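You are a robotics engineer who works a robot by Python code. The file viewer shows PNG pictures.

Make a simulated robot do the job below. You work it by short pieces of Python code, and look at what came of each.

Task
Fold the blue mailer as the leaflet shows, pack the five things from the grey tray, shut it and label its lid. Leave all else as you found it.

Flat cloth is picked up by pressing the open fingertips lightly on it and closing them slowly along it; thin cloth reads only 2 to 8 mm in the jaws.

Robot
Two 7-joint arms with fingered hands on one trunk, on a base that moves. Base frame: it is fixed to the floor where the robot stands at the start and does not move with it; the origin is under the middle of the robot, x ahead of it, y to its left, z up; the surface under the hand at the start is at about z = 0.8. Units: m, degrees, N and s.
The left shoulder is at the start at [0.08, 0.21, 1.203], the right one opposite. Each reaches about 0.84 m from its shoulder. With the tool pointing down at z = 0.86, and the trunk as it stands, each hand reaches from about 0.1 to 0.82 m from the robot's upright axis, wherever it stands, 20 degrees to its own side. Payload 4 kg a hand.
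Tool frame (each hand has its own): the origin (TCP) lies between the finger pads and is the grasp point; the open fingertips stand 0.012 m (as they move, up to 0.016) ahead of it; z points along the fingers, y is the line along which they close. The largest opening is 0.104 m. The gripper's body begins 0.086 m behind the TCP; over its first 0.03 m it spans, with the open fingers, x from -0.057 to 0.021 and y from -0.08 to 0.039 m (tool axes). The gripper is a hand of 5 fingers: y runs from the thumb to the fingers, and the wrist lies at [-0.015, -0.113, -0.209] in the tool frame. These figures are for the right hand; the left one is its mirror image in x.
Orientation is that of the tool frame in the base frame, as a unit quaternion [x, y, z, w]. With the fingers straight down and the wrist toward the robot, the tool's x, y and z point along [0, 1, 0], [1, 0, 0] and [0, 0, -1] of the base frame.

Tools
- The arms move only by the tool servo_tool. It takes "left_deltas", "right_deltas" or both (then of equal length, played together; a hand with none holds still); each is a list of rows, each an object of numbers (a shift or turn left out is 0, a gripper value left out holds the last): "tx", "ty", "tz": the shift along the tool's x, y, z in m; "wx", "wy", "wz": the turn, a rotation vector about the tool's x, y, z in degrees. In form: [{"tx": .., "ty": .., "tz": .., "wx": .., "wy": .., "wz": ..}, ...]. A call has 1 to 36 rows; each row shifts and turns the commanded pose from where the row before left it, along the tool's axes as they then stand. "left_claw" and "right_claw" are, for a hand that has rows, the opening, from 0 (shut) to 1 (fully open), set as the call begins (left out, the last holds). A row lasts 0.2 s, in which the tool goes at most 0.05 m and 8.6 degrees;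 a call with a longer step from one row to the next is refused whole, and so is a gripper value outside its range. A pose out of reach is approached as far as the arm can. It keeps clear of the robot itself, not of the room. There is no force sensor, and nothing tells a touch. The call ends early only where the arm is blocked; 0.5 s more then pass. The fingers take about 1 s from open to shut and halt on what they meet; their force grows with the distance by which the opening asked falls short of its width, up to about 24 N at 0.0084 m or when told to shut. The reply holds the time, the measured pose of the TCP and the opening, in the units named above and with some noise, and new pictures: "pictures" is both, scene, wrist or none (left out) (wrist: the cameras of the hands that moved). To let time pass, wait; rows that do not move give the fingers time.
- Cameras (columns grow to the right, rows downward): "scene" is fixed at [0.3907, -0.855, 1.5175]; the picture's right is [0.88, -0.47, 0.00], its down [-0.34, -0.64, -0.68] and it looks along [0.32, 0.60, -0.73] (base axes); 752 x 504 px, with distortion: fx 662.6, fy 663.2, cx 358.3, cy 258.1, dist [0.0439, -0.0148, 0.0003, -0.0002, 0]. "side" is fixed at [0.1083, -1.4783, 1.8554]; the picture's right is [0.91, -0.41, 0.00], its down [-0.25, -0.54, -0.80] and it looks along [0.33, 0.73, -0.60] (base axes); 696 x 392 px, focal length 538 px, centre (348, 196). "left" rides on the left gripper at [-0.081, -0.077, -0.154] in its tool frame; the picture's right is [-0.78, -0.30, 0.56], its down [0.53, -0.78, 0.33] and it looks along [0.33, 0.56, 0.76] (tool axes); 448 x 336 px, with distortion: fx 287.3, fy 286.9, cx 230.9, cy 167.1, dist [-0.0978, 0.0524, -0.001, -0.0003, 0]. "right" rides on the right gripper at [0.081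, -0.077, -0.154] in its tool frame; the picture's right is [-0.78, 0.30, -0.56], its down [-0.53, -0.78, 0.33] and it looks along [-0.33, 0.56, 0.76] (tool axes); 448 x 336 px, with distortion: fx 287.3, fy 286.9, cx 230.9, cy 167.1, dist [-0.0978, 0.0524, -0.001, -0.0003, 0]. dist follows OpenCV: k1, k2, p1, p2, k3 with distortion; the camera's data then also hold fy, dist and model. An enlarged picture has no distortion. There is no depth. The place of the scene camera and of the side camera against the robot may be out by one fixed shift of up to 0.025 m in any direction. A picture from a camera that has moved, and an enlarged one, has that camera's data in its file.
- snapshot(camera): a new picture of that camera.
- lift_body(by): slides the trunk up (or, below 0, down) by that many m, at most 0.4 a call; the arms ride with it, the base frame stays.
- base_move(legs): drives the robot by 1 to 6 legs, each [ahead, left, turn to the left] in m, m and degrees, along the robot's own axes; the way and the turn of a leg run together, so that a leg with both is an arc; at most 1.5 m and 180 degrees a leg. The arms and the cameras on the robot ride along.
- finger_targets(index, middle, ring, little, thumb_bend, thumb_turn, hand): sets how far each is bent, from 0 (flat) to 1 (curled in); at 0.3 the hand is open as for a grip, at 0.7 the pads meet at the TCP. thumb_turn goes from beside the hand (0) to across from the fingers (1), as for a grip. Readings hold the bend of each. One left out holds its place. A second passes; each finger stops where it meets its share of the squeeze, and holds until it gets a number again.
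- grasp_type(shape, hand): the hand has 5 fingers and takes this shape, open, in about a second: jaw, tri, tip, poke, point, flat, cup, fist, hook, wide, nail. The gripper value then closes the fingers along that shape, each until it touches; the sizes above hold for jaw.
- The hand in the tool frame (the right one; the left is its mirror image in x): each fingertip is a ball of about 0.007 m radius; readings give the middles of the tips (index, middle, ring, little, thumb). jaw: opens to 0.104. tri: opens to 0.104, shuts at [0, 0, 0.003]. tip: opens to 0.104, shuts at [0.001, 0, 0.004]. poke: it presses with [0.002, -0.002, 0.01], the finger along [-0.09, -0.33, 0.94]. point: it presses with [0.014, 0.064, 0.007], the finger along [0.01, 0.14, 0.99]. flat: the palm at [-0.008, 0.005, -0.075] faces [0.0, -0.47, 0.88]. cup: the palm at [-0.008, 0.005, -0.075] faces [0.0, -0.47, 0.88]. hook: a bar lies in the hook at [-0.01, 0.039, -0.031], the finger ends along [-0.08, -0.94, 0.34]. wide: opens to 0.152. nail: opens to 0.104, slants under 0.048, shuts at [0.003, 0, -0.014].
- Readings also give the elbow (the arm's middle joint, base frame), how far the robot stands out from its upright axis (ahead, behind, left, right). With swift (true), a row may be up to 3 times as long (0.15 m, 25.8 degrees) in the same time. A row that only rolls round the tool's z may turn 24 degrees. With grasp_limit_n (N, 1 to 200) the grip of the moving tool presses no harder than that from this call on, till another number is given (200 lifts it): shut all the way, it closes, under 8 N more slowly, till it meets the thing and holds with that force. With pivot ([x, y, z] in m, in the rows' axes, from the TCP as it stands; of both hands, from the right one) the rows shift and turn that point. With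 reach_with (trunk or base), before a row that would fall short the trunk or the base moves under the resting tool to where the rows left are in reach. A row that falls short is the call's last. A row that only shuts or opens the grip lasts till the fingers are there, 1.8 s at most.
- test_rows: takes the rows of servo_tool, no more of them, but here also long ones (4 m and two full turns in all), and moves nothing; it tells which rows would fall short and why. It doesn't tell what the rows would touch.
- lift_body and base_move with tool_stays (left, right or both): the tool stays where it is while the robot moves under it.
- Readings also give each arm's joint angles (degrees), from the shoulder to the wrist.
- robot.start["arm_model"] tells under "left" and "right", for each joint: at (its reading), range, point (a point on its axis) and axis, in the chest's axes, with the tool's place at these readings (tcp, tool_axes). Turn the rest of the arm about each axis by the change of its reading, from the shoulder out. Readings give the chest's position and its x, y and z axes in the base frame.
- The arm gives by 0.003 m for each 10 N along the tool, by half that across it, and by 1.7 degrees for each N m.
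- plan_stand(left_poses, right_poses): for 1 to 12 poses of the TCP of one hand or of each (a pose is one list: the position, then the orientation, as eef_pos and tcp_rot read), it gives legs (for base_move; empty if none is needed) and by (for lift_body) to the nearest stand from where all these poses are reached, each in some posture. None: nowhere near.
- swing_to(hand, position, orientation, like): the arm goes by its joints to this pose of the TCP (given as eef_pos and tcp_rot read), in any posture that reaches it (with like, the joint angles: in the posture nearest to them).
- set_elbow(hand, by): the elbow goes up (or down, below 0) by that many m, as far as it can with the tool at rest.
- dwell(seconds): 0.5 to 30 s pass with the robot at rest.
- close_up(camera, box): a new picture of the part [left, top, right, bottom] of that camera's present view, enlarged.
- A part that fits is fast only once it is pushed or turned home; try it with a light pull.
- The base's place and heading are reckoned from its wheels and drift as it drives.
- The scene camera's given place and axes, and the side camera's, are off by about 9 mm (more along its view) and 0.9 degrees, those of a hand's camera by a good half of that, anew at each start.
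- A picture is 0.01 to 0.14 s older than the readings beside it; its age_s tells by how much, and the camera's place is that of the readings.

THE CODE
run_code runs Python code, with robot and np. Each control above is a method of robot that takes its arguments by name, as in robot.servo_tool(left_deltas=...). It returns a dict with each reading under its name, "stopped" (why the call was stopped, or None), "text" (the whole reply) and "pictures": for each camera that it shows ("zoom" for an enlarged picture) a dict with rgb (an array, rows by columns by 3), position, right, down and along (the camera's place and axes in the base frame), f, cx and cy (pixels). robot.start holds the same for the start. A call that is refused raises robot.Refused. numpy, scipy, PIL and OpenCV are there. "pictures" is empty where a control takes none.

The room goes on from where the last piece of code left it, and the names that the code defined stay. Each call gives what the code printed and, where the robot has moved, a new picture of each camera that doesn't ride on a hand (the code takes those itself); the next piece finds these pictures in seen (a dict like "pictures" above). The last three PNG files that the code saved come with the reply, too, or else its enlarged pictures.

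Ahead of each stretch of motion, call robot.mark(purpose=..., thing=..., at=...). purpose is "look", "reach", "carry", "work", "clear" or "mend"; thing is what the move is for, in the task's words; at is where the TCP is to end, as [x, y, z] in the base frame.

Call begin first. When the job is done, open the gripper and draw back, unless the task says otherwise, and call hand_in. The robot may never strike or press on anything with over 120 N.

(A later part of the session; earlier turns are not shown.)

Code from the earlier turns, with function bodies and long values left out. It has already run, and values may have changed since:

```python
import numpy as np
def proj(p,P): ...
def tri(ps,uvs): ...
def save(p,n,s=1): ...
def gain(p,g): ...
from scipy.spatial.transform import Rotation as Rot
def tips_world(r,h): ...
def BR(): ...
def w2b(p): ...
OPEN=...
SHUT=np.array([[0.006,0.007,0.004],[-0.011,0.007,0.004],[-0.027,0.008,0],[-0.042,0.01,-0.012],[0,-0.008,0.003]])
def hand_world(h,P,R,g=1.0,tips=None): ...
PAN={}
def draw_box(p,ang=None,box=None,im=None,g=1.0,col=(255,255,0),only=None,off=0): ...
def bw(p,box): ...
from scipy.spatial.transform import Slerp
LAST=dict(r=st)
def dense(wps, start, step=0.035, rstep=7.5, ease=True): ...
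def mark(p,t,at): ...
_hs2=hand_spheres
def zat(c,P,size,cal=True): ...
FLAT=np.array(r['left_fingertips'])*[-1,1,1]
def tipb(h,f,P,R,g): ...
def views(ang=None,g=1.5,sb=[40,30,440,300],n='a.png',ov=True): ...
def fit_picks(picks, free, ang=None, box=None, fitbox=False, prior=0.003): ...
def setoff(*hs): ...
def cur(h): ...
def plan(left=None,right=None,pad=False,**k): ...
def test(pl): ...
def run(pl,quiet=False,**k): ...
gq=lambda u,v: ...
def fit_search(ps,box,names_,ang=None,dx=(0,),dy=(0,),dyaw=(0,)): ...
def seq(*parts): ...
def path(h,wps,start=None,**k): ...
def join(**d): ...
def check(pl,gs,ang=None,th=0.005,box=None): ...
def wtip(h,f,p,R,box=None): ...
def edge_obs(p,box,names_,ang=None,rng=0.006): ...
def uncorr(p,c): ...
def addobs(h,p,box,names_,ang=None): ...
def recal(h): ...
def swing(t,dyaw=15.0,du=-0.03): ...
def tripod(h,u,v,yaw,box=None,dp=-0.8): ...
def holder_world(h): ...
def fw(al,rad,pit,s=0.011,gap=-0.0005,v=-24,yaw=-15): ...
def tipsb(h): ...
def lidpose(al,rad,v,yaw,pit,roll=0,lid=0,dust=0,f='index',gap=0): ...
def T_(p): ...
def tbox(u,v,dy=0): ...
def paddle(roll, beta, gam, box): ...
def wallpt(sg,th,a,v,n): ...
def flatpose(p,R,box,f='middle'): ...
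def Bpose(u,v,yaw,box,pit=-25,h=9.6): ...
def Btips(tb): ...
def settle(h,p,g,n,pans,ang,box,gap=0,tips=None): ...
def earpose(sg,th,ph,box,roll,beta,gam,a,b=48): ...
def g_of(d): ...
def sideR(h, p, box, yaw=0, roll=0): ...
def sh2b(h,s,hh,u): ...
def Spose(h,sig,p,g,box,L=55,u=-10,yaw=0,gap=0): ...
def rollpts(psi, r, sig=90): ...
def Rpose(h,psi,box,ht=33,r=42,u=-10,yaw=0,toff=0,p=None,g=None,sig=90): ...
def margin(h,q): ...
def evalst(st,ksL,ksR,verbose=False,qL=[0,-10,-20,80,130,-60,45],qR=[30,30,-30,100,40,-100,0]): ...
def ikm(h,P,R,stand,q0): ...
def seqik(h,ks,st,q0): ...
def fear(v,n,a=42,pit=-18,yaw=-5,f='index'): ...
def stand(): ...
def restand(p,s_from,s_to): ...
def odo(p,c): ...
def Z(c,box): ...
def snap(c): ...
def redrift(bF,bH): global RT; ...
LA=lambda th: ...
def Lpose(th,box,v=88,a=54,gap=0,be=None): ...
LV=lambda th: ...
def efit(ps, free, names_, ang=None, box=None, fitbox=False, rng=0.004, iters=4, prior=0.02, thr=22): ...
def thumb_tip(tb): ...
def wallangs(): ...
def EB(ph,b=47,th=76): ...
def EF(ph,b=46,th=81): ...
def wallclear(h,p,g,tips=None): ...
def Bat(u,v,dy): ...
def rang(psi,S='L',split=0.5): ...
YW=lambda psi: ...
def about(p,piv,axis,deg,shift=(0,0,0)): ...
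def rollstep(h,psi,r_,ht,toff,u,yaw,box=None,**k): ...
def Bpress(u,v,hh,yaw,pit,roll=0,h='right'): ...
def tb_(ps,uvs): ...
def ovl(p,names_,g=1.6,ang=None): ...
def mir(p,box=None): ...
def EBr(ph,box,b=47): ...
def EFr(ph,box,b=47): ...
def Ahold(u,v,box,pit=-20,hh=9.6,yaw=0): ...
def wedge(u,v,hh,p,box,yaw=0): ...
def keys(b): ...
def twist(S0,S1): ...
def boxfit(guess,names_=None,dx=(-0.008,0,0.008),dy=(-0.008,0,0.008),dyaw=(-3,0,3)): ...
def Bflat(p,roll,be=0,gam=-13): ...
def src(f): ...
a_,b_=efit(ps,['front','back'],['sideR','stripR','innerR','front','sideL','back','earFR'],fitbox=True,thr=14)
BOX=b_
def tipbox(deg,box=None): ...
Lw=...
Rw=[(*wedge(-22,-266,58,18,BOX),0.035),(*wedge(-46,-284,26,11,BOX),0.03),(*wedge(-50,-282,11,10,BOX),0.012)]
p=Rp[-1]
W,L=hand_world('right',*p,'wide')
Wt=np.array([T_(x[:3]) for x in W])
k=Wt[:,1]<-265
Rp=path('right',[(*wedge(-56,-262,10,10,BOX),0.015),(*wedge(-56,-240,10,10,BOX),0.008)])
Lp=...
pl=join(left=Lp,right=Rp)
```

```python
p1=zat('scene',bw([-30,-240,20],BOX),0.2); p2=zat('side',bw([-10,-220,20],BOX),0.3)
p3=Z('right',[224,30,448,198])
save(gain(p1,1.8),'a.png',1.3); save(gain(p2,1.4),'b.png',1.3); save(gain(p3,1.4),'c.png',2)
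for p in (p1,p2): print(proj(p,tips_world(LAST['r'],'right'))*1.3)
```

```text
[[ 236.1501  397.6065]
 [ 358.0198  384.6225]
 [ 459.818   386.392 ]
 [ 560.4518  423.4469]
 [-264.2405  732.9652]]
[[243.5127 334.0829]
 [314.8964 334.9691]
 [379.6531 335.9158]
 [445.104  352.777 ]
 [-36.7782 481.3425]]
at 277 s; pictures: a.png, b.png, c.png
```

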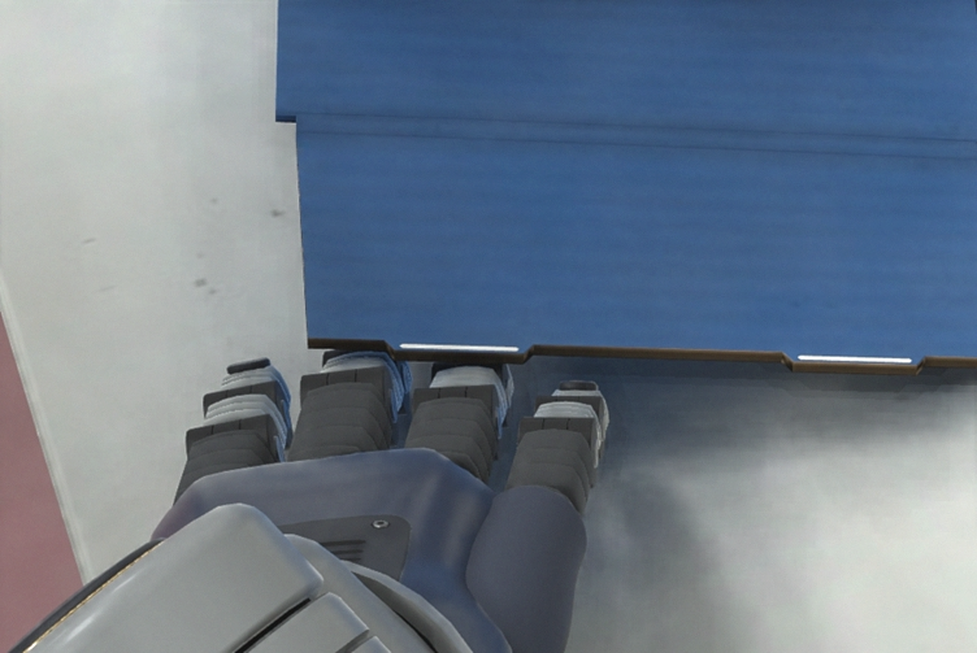

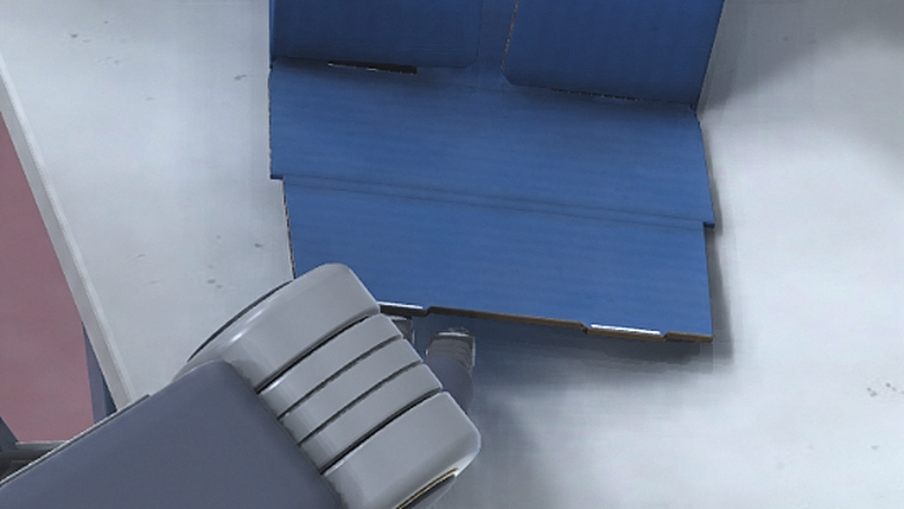

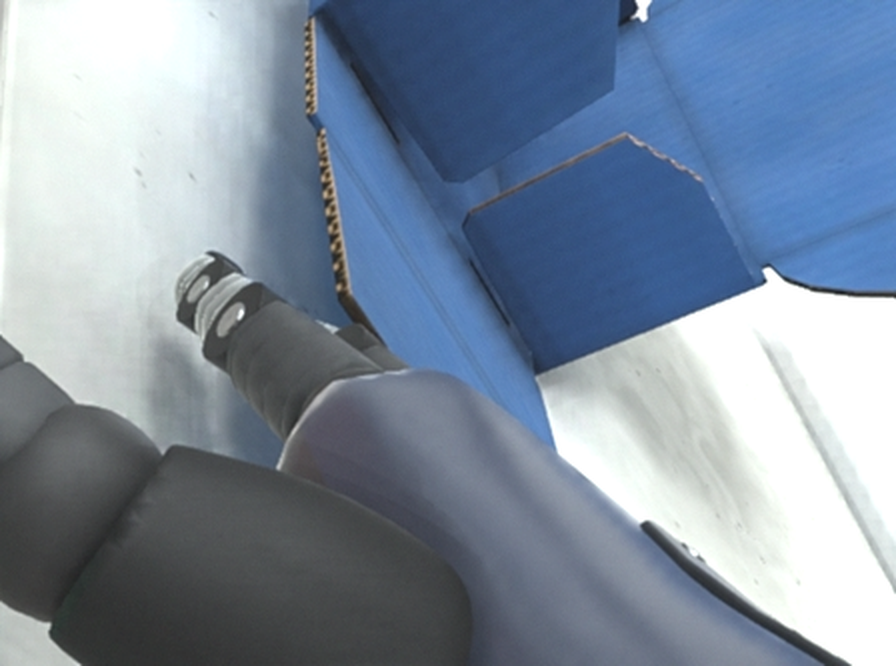

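```python
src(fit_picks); print(PAN['innerR'].keys(), PAN['innerR'].get('poly'), PAN['sideR'].get('poly'))
print(tb_([p1,p2],[np.array([276,119])/1.3,np.array([271,177])/1.3]))   # front corner of outer wall top
print(tb_([p1,p2],[np.array([795,364])/1.3,np.array([587,329])/1.3]))   # back tab, front corner
print(tb_([p1,p2],[np.array([526,356])/1.3,np.array([424,311])/1.3]))   # front tab, back corner
print(tb_([p1,p2],[np.array([917,367])/1.3,np.array([664,336])/1.3]))   # back tab back corner
```

```text
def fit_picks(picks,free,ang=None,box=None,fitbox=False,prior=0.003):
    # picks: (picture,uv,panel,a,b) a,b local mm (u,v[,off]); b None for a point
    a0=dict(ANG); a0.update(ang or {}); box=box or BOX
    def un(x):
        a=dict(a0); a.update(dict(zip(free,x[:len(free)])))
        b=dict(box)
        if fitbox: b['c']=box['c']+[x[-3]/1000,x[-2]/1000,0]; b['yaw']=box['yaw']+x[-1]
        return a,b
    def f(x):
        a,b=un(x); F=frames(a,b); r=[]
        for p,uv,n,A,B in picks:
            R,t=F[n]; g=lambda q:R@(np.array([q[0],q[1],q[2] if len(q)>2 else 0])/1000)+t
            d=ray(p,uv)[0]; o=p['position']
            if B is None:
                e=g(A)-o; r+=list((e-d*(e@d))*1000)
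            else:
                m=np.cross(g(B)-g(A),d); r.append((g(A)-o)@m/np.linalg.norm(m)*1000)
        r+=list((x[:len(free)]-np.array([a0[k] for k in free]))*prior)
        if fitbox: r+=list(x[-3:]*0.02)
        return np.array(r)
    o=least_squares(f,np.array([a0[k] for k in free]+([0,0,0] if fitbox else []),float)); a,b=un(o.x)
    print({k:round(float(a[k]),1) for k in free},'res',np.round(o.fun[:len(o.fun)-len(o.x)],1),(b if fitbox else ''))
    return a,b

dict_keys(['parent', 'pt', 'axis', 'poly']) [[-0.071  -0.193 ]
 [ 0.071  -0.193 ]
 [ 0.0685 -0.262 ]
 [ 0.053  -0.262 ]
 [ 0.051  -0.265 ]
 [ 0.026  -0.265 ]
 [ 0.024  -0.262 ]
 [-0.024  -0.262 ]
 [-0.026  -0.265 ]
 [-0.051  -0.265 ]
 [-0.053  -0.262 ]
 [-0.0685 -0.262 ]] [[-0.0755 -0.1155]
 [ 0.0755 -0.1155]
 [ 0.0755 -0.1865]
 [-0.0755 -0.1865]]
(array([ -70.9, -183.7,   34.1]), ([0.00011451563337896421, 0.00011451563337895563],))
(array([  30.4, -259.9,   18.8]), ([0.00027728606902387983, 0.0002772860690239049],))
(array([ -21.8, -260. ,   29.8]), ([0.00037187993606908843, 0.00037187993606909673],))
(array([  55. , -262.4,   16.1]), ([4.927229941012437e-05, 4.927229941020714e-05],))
at 277 s; pictures: none, as the robot has not moved
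```

```python
q1=zat('scene',np.array([0.53,-0.33,0.81]),0.25); q2=zat('side',np.array([0.53,-0.33,0.81]),0.3)
save(gain(q1,1.6),'a.png',1.3); save(gain(q2,1.2),'b.png',1.3)
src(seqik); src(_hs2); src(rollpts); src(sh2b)
```

```text
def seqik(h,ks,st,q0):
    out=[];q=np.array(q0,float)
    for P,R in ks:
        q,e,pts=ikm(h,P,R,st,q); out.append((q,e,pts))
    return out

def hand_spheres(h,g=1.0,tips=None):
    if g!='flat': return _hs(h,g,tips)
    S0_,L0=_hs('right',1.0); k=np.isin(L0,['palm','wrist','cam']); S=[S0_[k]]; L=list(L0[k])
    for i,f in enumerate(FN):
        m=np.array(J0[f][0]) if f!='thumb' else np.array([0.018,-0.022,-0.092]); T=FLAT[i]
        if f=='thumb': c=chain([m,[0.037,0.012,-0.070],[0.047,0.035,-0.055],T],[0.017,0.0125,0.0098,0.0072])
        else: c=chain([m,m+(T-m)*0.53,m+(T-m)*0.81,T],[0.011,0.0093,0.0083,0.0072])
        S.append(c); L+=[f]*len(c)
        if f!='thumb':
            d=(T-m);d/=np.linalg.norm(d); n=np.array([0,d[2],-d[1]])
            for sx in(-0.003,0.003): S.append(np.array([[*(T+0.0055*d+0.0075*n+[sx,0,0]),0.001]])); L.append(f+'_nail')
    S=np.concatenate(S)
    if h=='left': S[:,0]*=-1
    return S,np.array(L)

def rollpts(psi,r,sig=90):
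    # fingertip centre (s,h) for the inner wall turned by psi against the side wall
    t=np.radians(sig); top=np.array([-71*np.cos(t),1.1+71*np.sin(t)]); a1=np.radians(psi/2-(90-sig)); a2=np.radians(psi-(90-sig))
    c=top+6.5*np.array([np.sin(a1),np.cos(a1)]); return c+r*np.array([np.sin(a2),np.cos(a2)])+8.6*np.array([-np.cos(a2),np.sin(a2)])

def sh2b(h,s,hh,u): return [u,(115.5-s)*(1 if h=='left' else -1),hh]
at 277 s; pictures: a.png, b.png
```

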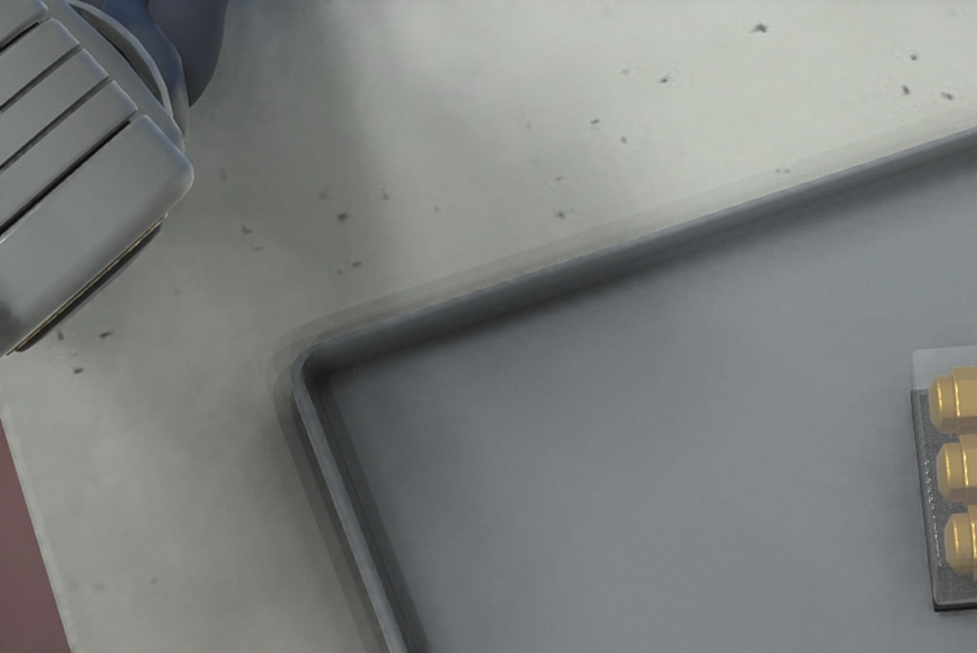

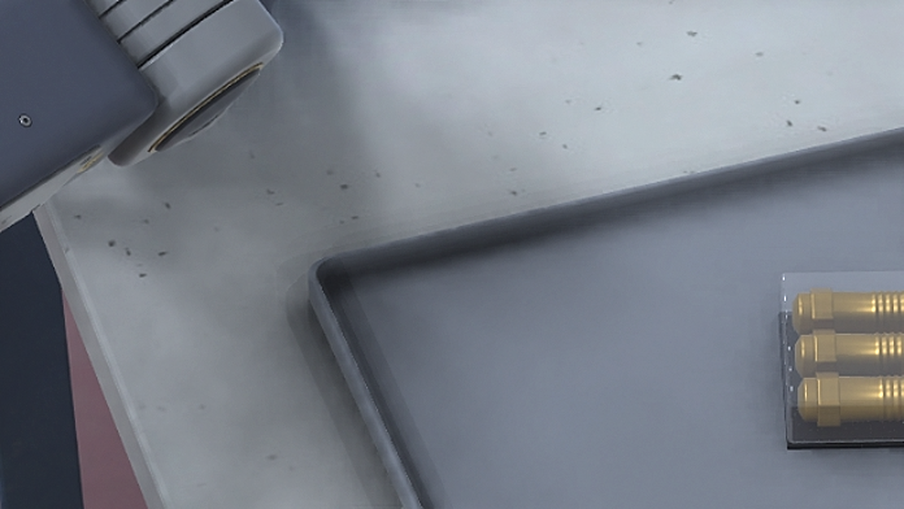

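```python
X=tri([q1,q2],[np.array([303,362])/1.3,np.array([314,268])/1.3]); print(X,T_(X[0]))
def armlow(h,ks,gs,q0=None):
    q=np.array(q0 if q0 is not None else LAST['r'][h+'_joint angles'],float)
    for (P,R),g in zip(ks,gs):
        q,e,pts=ikm(h,P,R,stand(),q); W,L=hand_world(h,P,R,g); Wt=np.array([T_(x[:3]) for x in W]); lo=Wt[:,2]-W[:,3]*1000
        k=np.isin(L,['wrist','cam']); i=np.where(k)[0][lo[k].argmin()]
        print(np.round(q),round(e,1),'low',L[i],Wt[i].round(),round(lo[i]),'w',T_(pts[5]).round(),'elb',T_(pts[3]).round())
B0=dict(BOX); B0['c']=bw([2,3,0],BOX)
ks=[Spose('right',s_,p_,'flat',B0,L=118,u=-20) for s_,p_ in ((20,12),(35,16),(50,22),(65,28),(80,34))]
armlow('right',ks,['flat']*5)
for yaw in (0,10):
    ks=[Rpose('right',psi,B0,ht,r_,-6,yaw,0,p_,g_) for psi,r_,ht,p_,g_ in ((3,32,33,62,.55),(3,32,33,55,.55),(40,36,33,61,None),(60,38,42,None,None),(85,42,40,None,None),(107,46,38,None,None),(143,41,37,None,None))]
    print([round(float(k[1]),2) for k in ks]); armlow('right',[k[0] for k in ks],[k[1] for k in ks])
```

```text
(array([ 0.4835, -0.3173,  0.8109]), [0.0004584104629905789, 0.0004584104629904497]) [-115.8 -286.7   10.9]
[  72.   42. -102.   98.   81.  -57.  -59.] 0.0 low wrist [-122. -256.  102.] 66 w [-143. -330.  172.] elb [-396. -493.  165.]
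[ 72.  38. -97. 100.  81. -61. -59.] 0.0 low wrist [-120. -248.  122.] 86 w [-142. -326.  186.] elb [-401. -476.  150.]
[ 72.  33. -94. 100.  83. -62. -62.] 0.0 low wrist [-117. -235.  126.] 90 w [-141. -320.  182.] elb [-406. -453.  133.]
[ 69.  27. -90.  98.  84. -61. -66.] 0.0 low wrist [-112. -215.  126.] 90 w [-137. -304.  172.] elb [-406. -427.  118.]
[ 62.  21. -85.  94.  85. -59. -71.] 0.0 low wrist [-105. -187.  118.] 82 w [-131. -280.  154.] elb [-403. -397.  105.]
[0.55, 0.55, 0.66, 0.57, 0.56, 0.52, 0.31]
[  43.   24.  -79.   76.  133.  -50. -109.] 0.0 low wrist [-103. -235.   81.] 25 w [-106. -235.   84.] elb [-364. -388.  109.]
[ 44.  23. -76.  82. 117. -48. -94.] 0.0 low wrist [-103. -237.  114.] 58 w [-106. -237.  116.] elb [-367. -386.  107.]
[  29.   19.  -61.   74.  122.  -52. -105.] 0.0 low wrist [ -97. -213.   81.] 25 w [-100. -213.   84.] elb [-367. -351.   98.]
[ 23.  19. -55.  76. 113. -49. -98.] 0.0 low wrist [ -94. -200.   97.] 41 w [ -97. -200.  100.] elb [-362. -342.   97.]
[ 21.  24. -58.  82.  90. -45. -71.] 0.0 low wrist [ -89. -180.  149.] 93 w [ -92. -180.  152.] elb [-334. -353.  108.]
[ 16.  32. -61.  84.  71. -47. -48.] 0.0 low wrist [-60. -61. 149.] 113 w [ -85. -151.  194.] elb [-294. -356.  126.]
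[ 10.  43. -64.  82.  60. -56. -28.] 0.0 low wrist [-54. -36. 164.] 128 w [ -75. -111.  234.] elb [-240. -351.  162.]
[0.55, 0.55, 0.66, 0.57, 0.56, 0.52, 0.31]
[  58.   15.  -90.   84.  126.  -41. -110.] 0.0 low wrist [-146. -221.   81.] 25 w [-149. -221.   84.] elb [-412. -367.   95.]
[ 59.  15. -89.  90. 108. -38. -92.] 0.0 low wrist [-147. -223.  114.] 58 w [-150. -223.  116.] elb [-411. -370.   96.]
[  41.   10.  -70.   82.  117.  -42. -106.] 0.0 low wrist [-141. -199.   81.] 25 w [-144. -199.   84.] elb [-412. -335.   88.]
[ 32.  11. -63.  83. 108. -38. -98.] 0.0 low wrist [-138. -186.   97.] 41 w [-141. -186.  100.] elb [-403. -332.   89.]
[ 27.  18. -65.  89.  75. -34. -60.] 0.0 low wrist [-132. -166.  149.] 93 w [-135. -166.  152.] elb [-367. -348.   97.]
[ 19.  27. -65.  91.  53. -41. -30.] 0.0 low wrist [-83. -54. 149.] 113 w [-124. -138.  194.] elb [-317. -354.  115.]
[ 10.  40. -66.  87.  46. -55. -11.] 0.0 low wrist [-71. -31. 164.] 128 w [-104. -101.  234.] elb [-252. -350.  152.]
at 277 s; pictures: none, as the robot has not moved
```

```python
setoff('left')
Lp=path('left',[(*Ahold(20,15,B0,-20,24),0.016),(*Ahold(16,15,B0,-20,6),0.007),(*Ahold(13,15,B0,-20,-12),0.009)])
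ks=[Spose('right',s_,p_,'flat',B0,L=120,u=u_) for s_,p_,u_ in ((22,12,-48),(32,15,-32),(42,19,-16))]
print([tipb('right','middle',*k,'flat') for k in ks])
Rp=[cur('right')]*(len(Lp)-1)+path('right',[(*k,0.010) for k in ks])
pl=join(left=Lp,right=Rp); print(len(Lp),len(Rp))
if test(pl):
    mark('work','right side wall of the blue mailer',Rp[-1][0])
    r=run(pl); print(tipsb('left'),tipsb('right'))
    BOX=B0
    b,a,c=views({'sideR':42})
```

```text
[array([ -46., -229.,   34.]), array([ -30., -220.,   56.]), array([ -14., -209.,   73.])]
7 14
test: 14 rows; every row is in reach
left P [0.5402 0.1272 0.8147] err [ 4.3 -3.   8.3] [-1.  -3.3  0.1] off [-1.9  0.7 -0.2] open 0.1473 bend [0.0, 0.0, 0.0, 0.0, 0.27, 0.97] q [ 80.  41. -91. 109.  38. -84.  11.]
right P [ 0.5019 -0.1849  0.8202] err [ 0.4  0.3 -0.7] [ 0.  -0.  -0.3] off [ 1.1 -1.2  0.5] open 0.1134 bend [0.0, 0.0, 0.0, 0.0, 0.33, 0.04] q [  69.   45. -102.   99.   90.  -51.  -60.]
t 279.8 stopped None
[[  13.   -6.   10.]
 [  27.   17.    7.]
 [  21.   39.   14.]
 [  -2.   61.   29.]
 [-147.    1.   32.]] [[ -35. -218.   77.]
 [ -15. -208.   72.]
 [   9. -218.   78.]
 [  29. -244.   80.]
 [-121. -313.   82.]]
at 280 s; pictures: scene, side, a.png
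```

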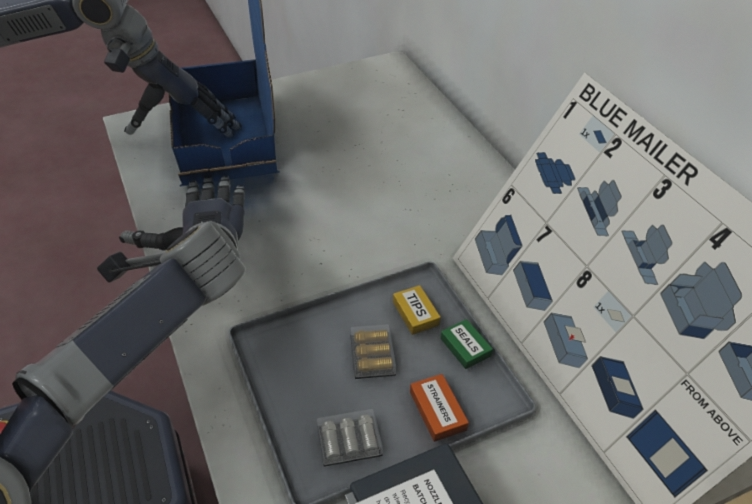

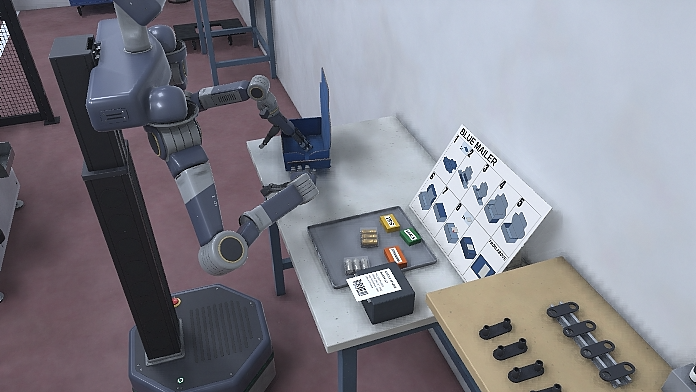

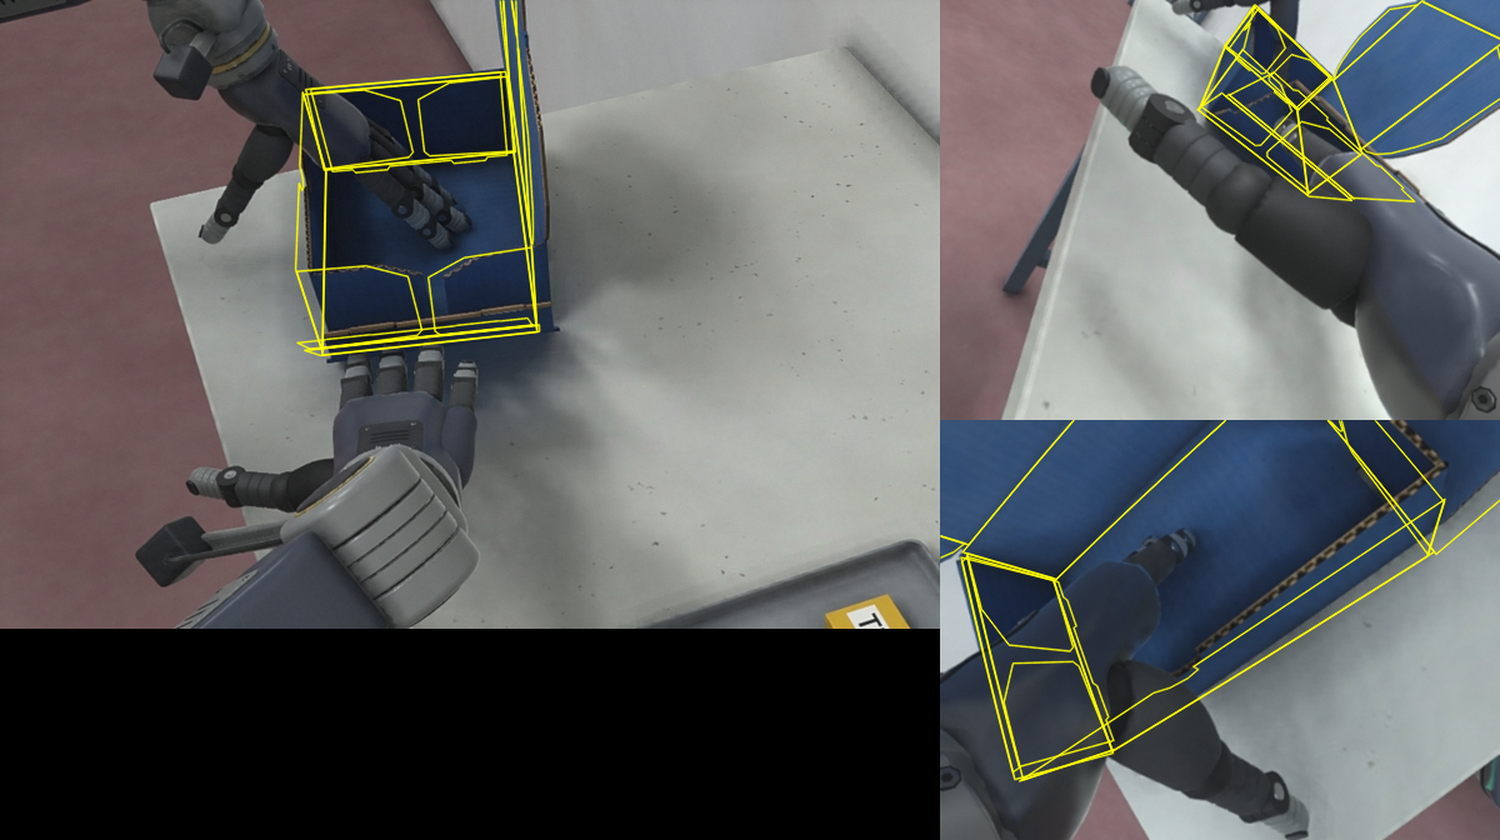

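```python
p1=zat('scene',bw([5,-150,50],BOX),0.26); p2=zat('side',bw([5,-150,50],BOX),0.3)
p3=Z('right',[180,0,448,200])
save(gain(p1,2.0),'a.png',1.3); save(gain(p2,1.6),'b.png',1.3); save(gain(p3,1.6),'c.png',2)
```

```text
at 280 s; pictures: a.png, b.png, c.png
```

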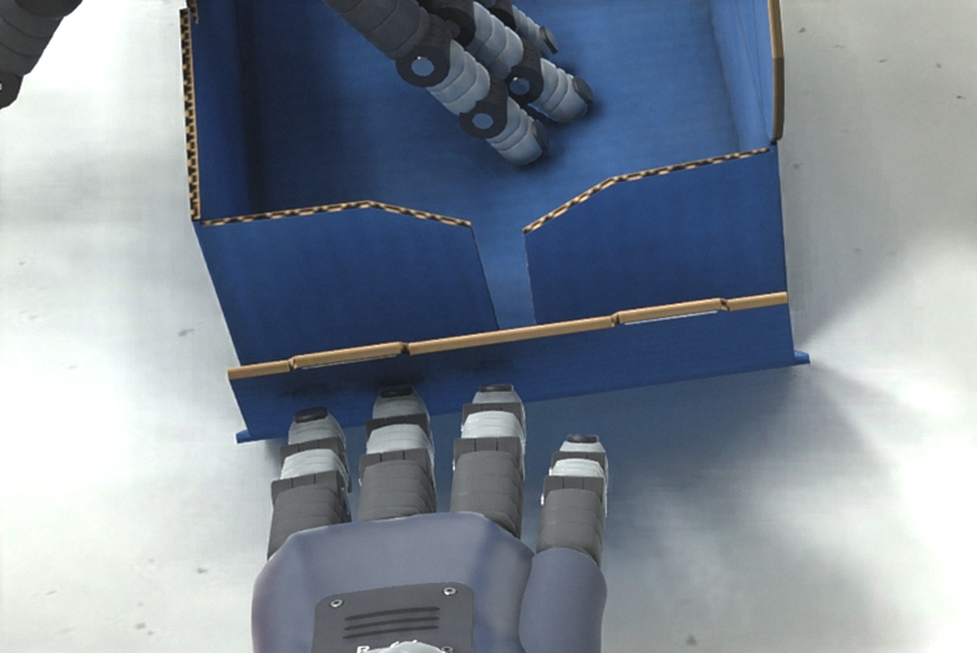

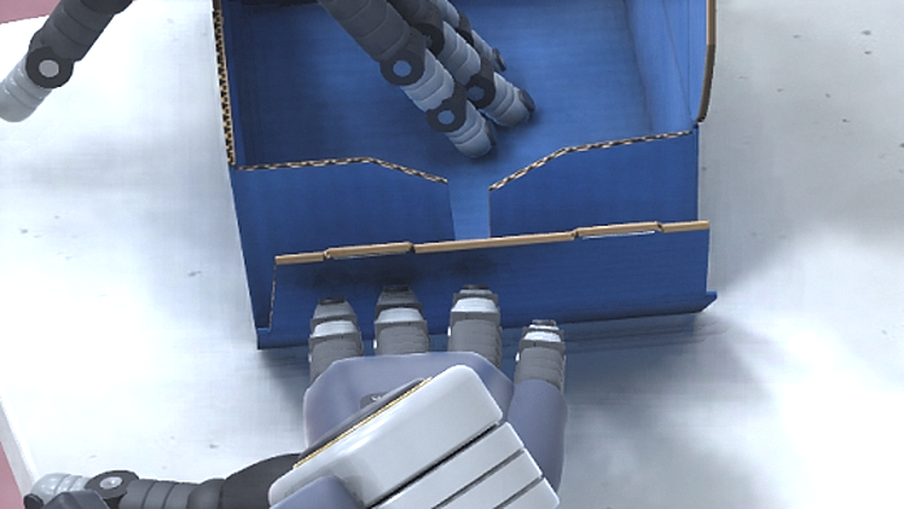

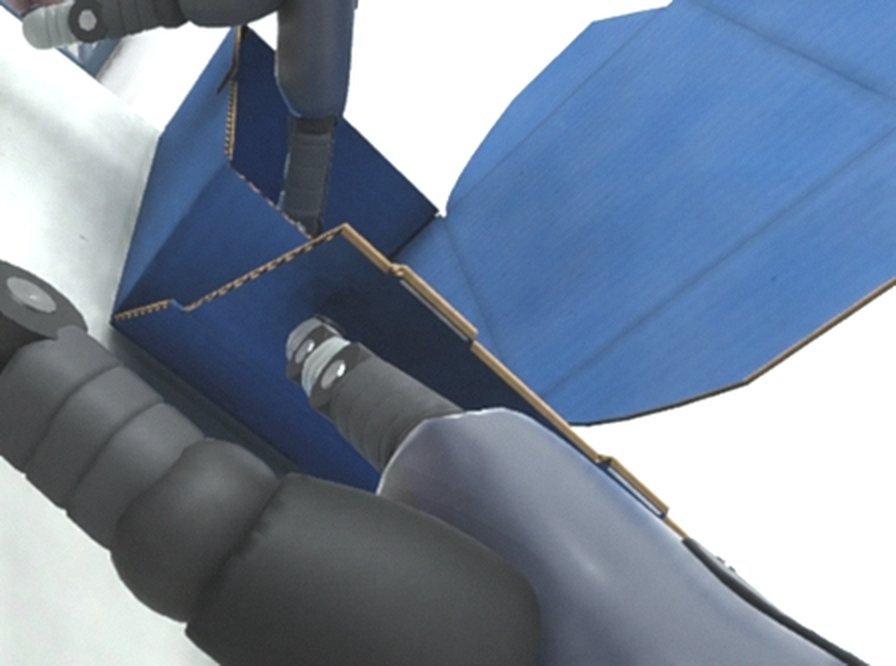

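```python
s=1.3
picks=[(p1,np.array([230,373])/s,'innerR',(-68.5,-262),None),(p1,np.array([786,298])/s,'innerR',(68.5,-262),None),
(p2,np.array([277,260])/s,'innerR',(-68.5,-262),None),(p2,np.array([708,225])/s,'innerR',(68.5,-262),None),
(p3,np.array([343,229])/2,'innerR',(-68.5,-262),None),
(p1,np.array([238,439])/s,'sideR',(-75.5,-186.5),None),(p1,np.array([808,358])/s,'sideR',(75.5,-186.5),None),
(p2,np.array([258,332])/s,'sideR',(-75.5,-186.5),None),(p2,np.array([716,294])/s,'sideR',(75.5,-186.5),None),
(p3,np.array([172,302])/2,'sideR',(-75.5,-186.5),None),(p3,np.array([114,320])/2,'sideR',(-75.5,-115.5),None),(p2,np.array([258,347])/s,'sideR',(-75.5,-115.5),None),
(p3,np.array([186,309])/2,'innerR',(-71,-193),None)]
a_,b_=fit_picks(picks,['sideR','stripR','innerR'],{'sideR':25,'stripR':15,'innerR':15},fitbox=True)
print(np.round(w2b(b_['c'])*1000,1))
save(draw_box(p1,a_,b_,g=2.0),'a.png',1.3); save(draw_box(p2,a_,b_,g=1.6),'b.png',1.3); save(draw_box(p3,a_,b_,g=1.4),'c.png',2)
```

```text
{'sideR': 37.0, 'stripR': 2.1, 'innerR': 12.6} res [-1.   0.4  0.3  0.2 -0.   0.  -1.   0.6  0.4  0.1  0.   0.1  0.6 -0.6 -0.9 -0.3  0.5  0.5  0.1 -0.3 -0.3 -0.5  0.4  0.4  0.   0.   0.   0.7 -0.7
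 -0.7 -0.8 -0.1 -1.1 -0.1  0.9  1.2  1.9 -1.   0.3] {'c': array([0.6278, 0.0947, 0.8   ]), 'yaw': np.float64(-15.81868704095658)}
[ 5.9 -0.4  0. ]
at 280 s; pictures: a.png, b.png, c.png
```

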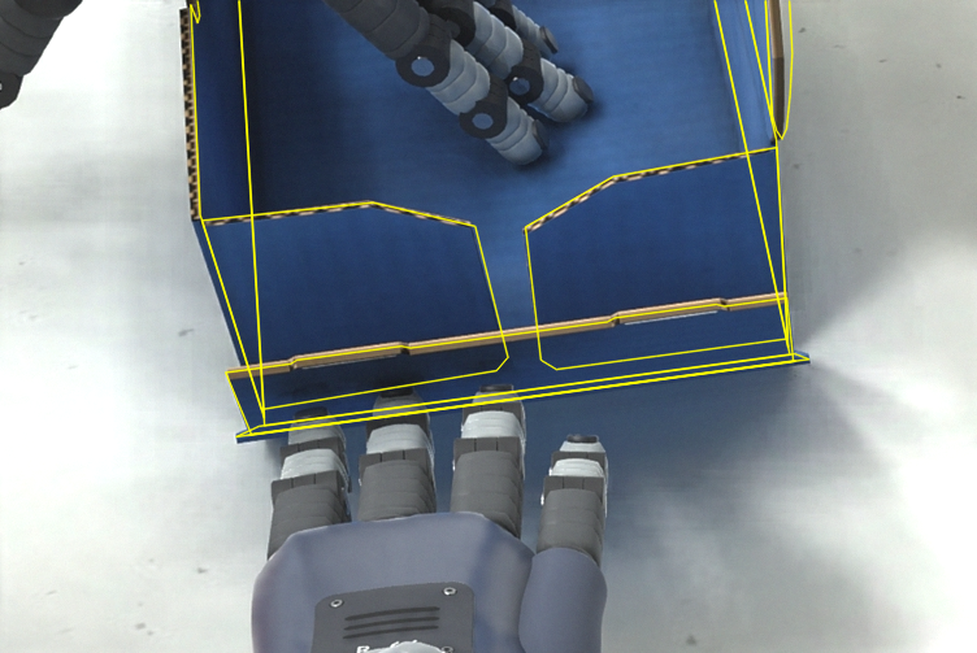

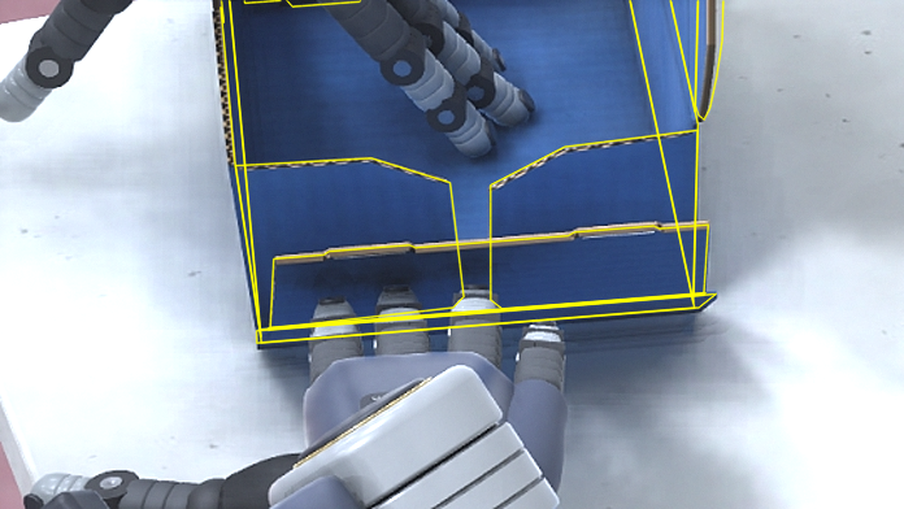

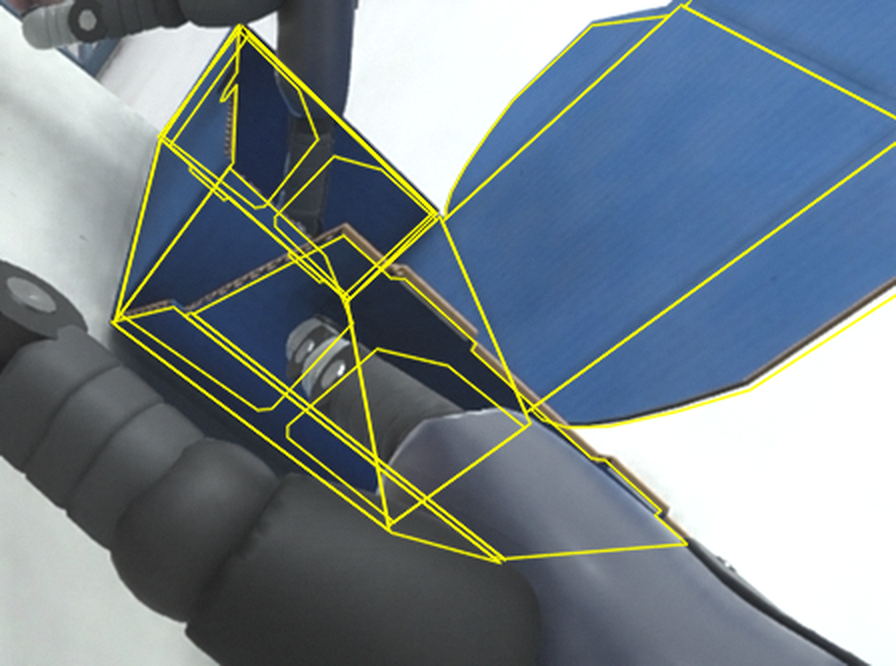

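```python
BOX=b_
def tipcurl(b,f=1):
    bs=[0,0.3,0.5,0.7]; T=np.array([FLAT[f],OPEN[f],(OPEN[f]+SHUT[f])/2+[0,0,0.004],SHUT[f]])
    from scipy.interpolate import CubicSpline
    return CubicSpline(bs,T)(b)
U=-6
ks=[Spose('right',s_,p_,'flat',BOX,L=L_,u=U) for s_,p_,L_ in ((52,23,114),(64,28,110),(76,33,110),(86,37,112))]
print([tipb('right','middle',*k,'flat') for k in ks])
pj,gj=Rpose('right',0,BOX,33,32,U,0,0,57,0.55); pj=(pj[0]+BR().apply([0,-0.004,0]),pj[1])
print(tipb('right','middle',*pj,0.55),tipb('right','thumb',*pj,0.55))
for n in (6,8):
  seq=dense([(*pj,0.05)],ks[-1])[1](n)
  for rate in (0.3,0.4,0.6):
    out=[]
    for t in np.arange(0,2.4,0.2):
        k=np.clip((t-0.25)/0.2,0,n); i=int(min(np.floor(k),n-1)); A=([ks[-1]]+seq)[i]; B=seq[i]; f=k-i
        P=A[0]+(B[0]-A[0])*f; R=Slerp([0,1],Rot.concatenate([A[1],B[1]]))(f)
        x=w2b(P+R.apply(tipcurl(min(0.48,rate*t))))*1000; out.append((round(x[1]+115.5),round(x[2])))
    print(n,rate,out)
```

```text
[array([  -6., -195.,   84.]), array([  -6., -174.,   95.]), array([  -6., -152.,  105.]), array([  -6., -132.,  112.])]
[  -6. -128.  111.] [ -17. -168.   51.]
6 0.3 [(-17, 112), (-21, 101), (-22, 100), (-21, 102), (-19, 105), (-16, 108), (-14, 111), (-11, 115), (-13, 111), (-13, 111), (-13, 111), (-13, 111)]
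6 0.4 [(-17, 112), (-23, 97), (-25, 93), (-25, 94), (-24, 95), (-23, 96), (-21, 98), (-14, 108), (-13, 111), (-13, 111), (-13, 111), (-13, 111)]
6 0.6 [(-17, 112), (-26, 91), (-31, 82), (-33, 79), (-36, 77), (-29, 88), (-21, 98), (-14, 108), (-13, 111), (-13, 111), (-13, 111), (-13, 111)]
8 0.3 [(-17, 112), (-21, 101), (-23, 98), (-23, 97), (-23, 97), (-22, 98), (-21, 99), (-20, 100), (-19, 101), (-14, 109), (-13, 111), (-13, 111)]
8 0.4 [(-17, 112), (-23, 97), (-26, 91), (-27, 89), (-28, 87), (-29, 86), (-30, 86), (-25, 93), (-19, 101), (-14, 109), (-13, 111), (-13, 111)]
8 0.6 [(-17, 112), (-26, 91), (-32, 80), (-36, 74), (-41, 70), (-35, 78), (-30, 86), (-25, 93), (-19, 101), (-14, 109), (-13, 111), (-13, 111)]
at 280 s; pictures: none, as the robot has not moved
```

```python
pl=plan(right=[(*k,0.012) for k in ks])
if test(pl):
    mark('work','right side wall of the blue mailer',ks[-1][0])
    r=run(pl); print(tipsb('left'),tipsb('right'))
    b,a,c=views({'sideR':82,'stripR':6,'innerR':6})
```

```text
test: 10 rows; every row is in reach
left P [0.5387 0.1279 0.8127] err [ 2.8 -2.3  6.3] [-0.9 -2.8  0.3] off [-1.9  0.7 -0.2] open 0.1475 bend [0.0, 0.0, 0.0, 0.0, 0.27, 0.97] q [ 80.  41. -91. 109.  38. -84.  12.]
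right P [ 0.5546 -0.0978  0.8343] err [-1.4  0.2  0.6] [ 0.   0.2 -0.1] off [ 1.1 -1.2  0.5] open 0.1135 bend [0.0, 0.0, 0.0, 0.0, 0.33, 0.04] q [ 50.  34. -86.  83. 106. -49. -81.]
t 283.2 stopped None
[[   4.   -9.    8.]
 [  23.   14.    7.]
 [   7.   37.    6.]
 [  -9.   59.   26.]
 [-156.    5.   31.]] [[ -29. -142.  114.]
 [  -6. -133.  123.]
 [  16. -142.  112.]
 [  35. -168.  109.]
 [-115. -235.   90.]]
at 283 s; pictures: scene, side, a.png
```

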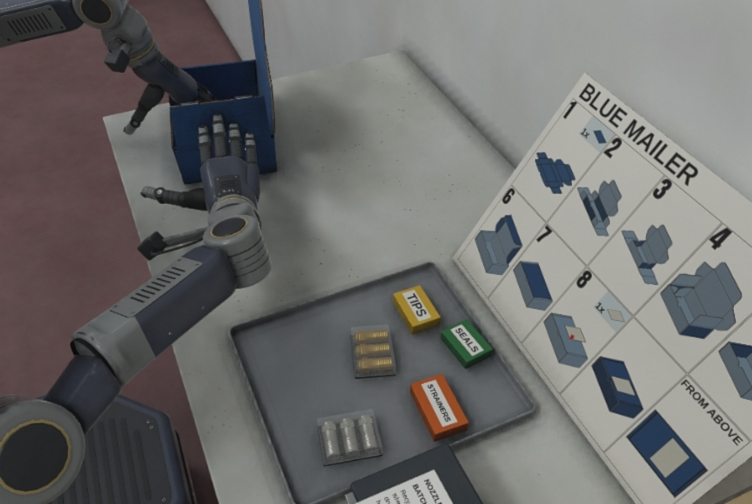

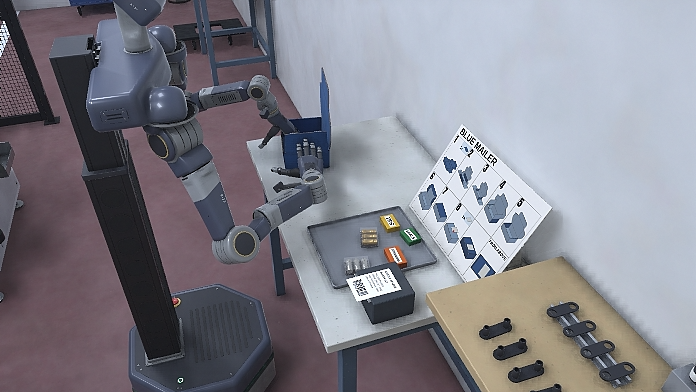

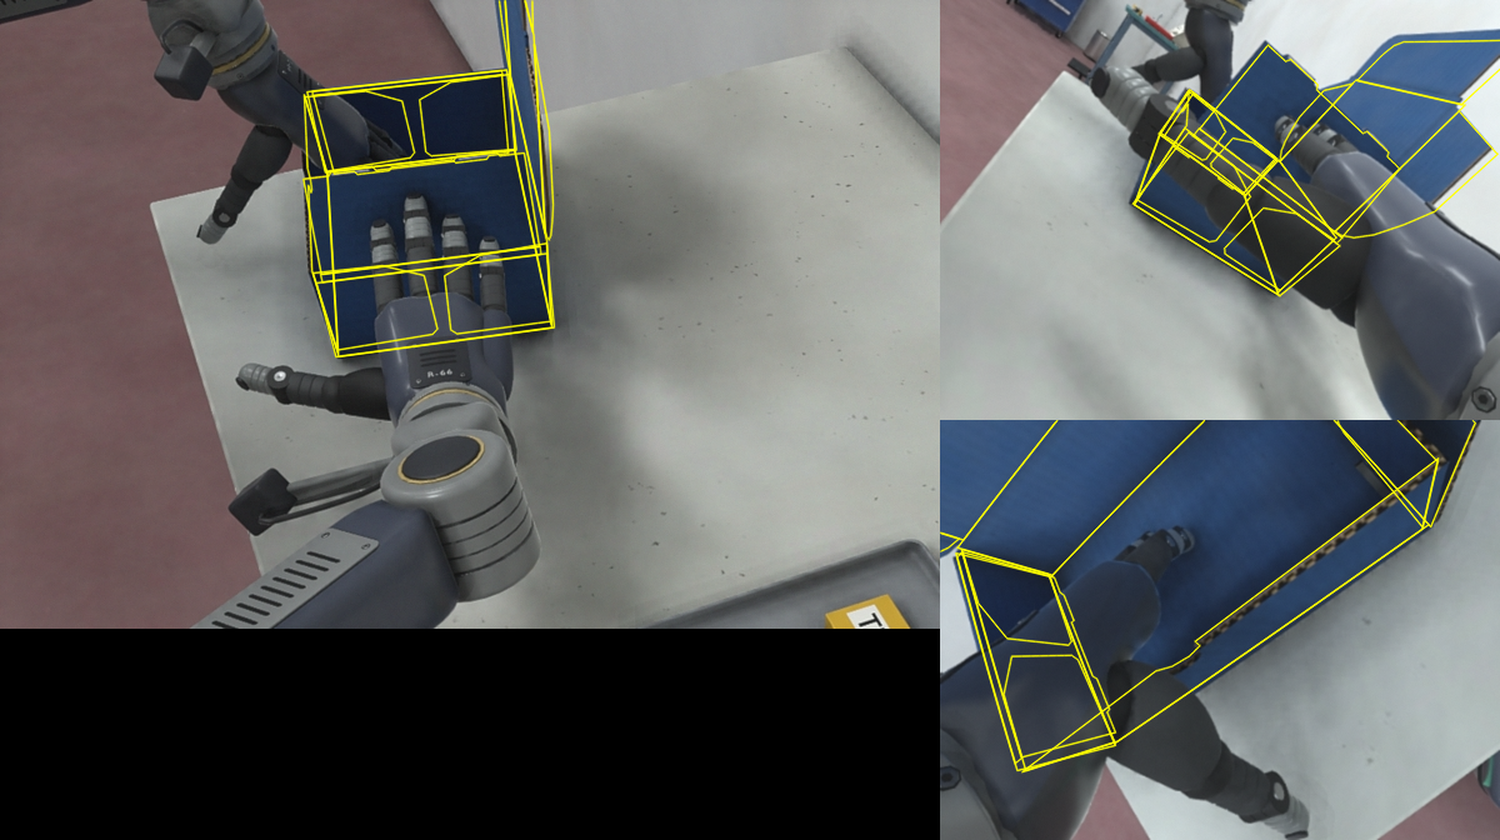

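```python
seq=dense([(*pj,0.05)],cur('right'))[1](6)
pl={'right':seq}
if test(pl):
    mark('work','right inner wall of the blue mailer',pj[0])
    r=run(pl,right_claw=0.55); print(tipsb('left'),tipsb('right'))
    b,a,c=views({'sideR':84,'stripR':6,'innerR':6})
```

```text
test: 6 rows; every row is in reach
left P [0.5403 0.1267 0.8147] err [ 4.4 -3.5  8.3] [-1.2 -3.   0.3] off [-1.9  0.7 -0.2] open 0.1469 bend [0.0, 0.0, 0.0, 0.0, 0.27, 0.97] q [ 80.  41. -91. 109.  39. -84.  11.]
right P [ 0.5692 -0.0479  0.8845] err [-0.3  1.1 -0.6] [ 0.1 -0.1  0.1] off [ 1.1 -1.2  0.5] open 0.0529 bend [0.5, 0.49, 0.48, 0.48, 0.5, 1.0] q [  39.   25.  -72.   76.  123.  -53. -100.]
t 284.9 stopped None
[[   6.   -9.   11.]
 [  22.   14.    8.]
 [  12.   36.   11.]
 [  -8.   58.   28.]
 [-154.    4.   33.]] [[ -24. -132.  111.]
 [  -7. -130.  112.]
 [  10. -134.  115.]
 [  26. -142.  123.]
 [ -18. -169.   55.]]
at 285 s; pictures: scene, side, a.png
```

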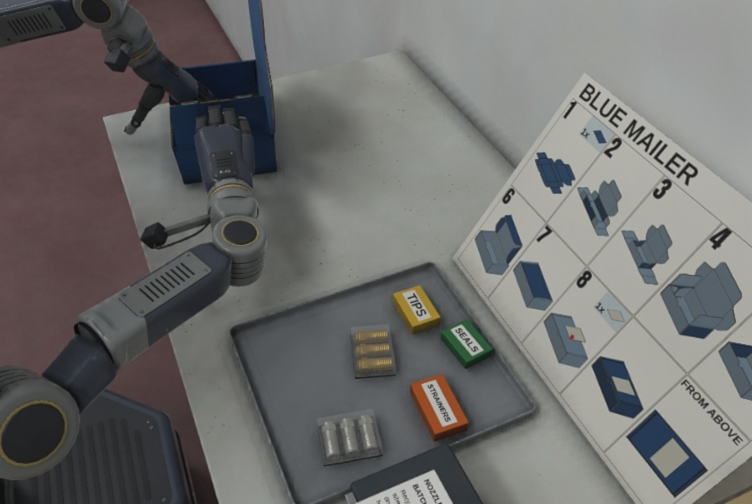

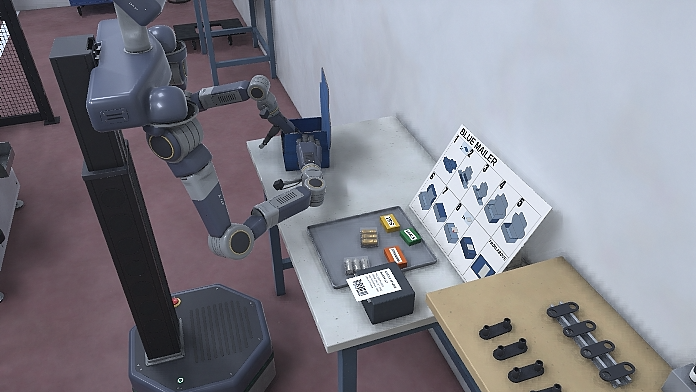

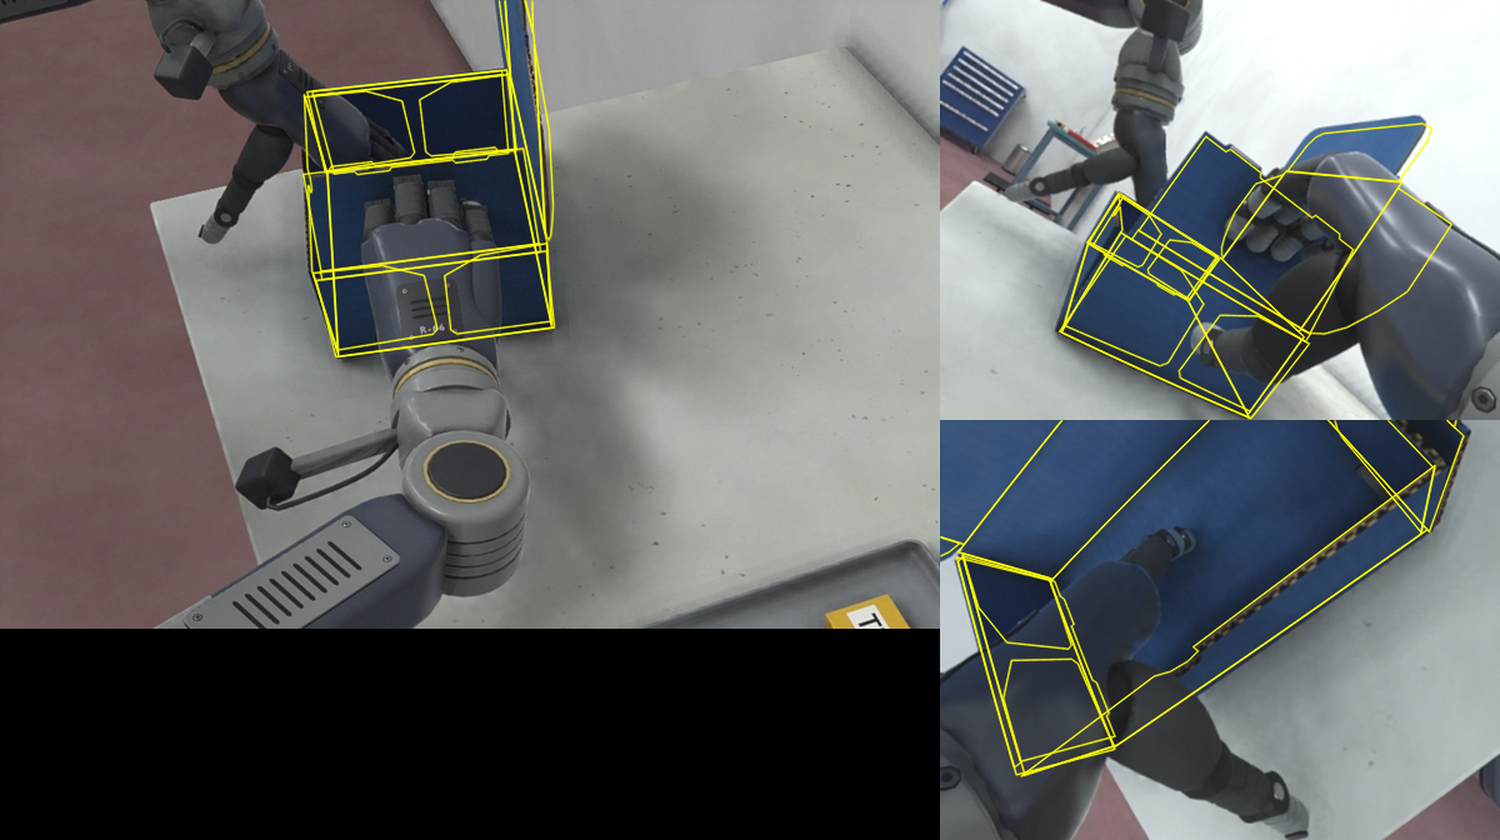

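```python
A0={'sideR':84,'stripR':6,'innerR':6}
p1=zat('scene',bw([0,-60,60],BOX),0.36); p2=zat('side',bw([0,-60,60],BOX),0.42)
p3=Z('right',[70,80,370,305])
save(gain(p1,2.0),'a.png',1.4); save(gain(p2,1.5),'b.png',1.4); save(gain(p3,1.6),'c.png',2)
```

```text
at 285 s; pictures: a.png, b.png, c.png
```

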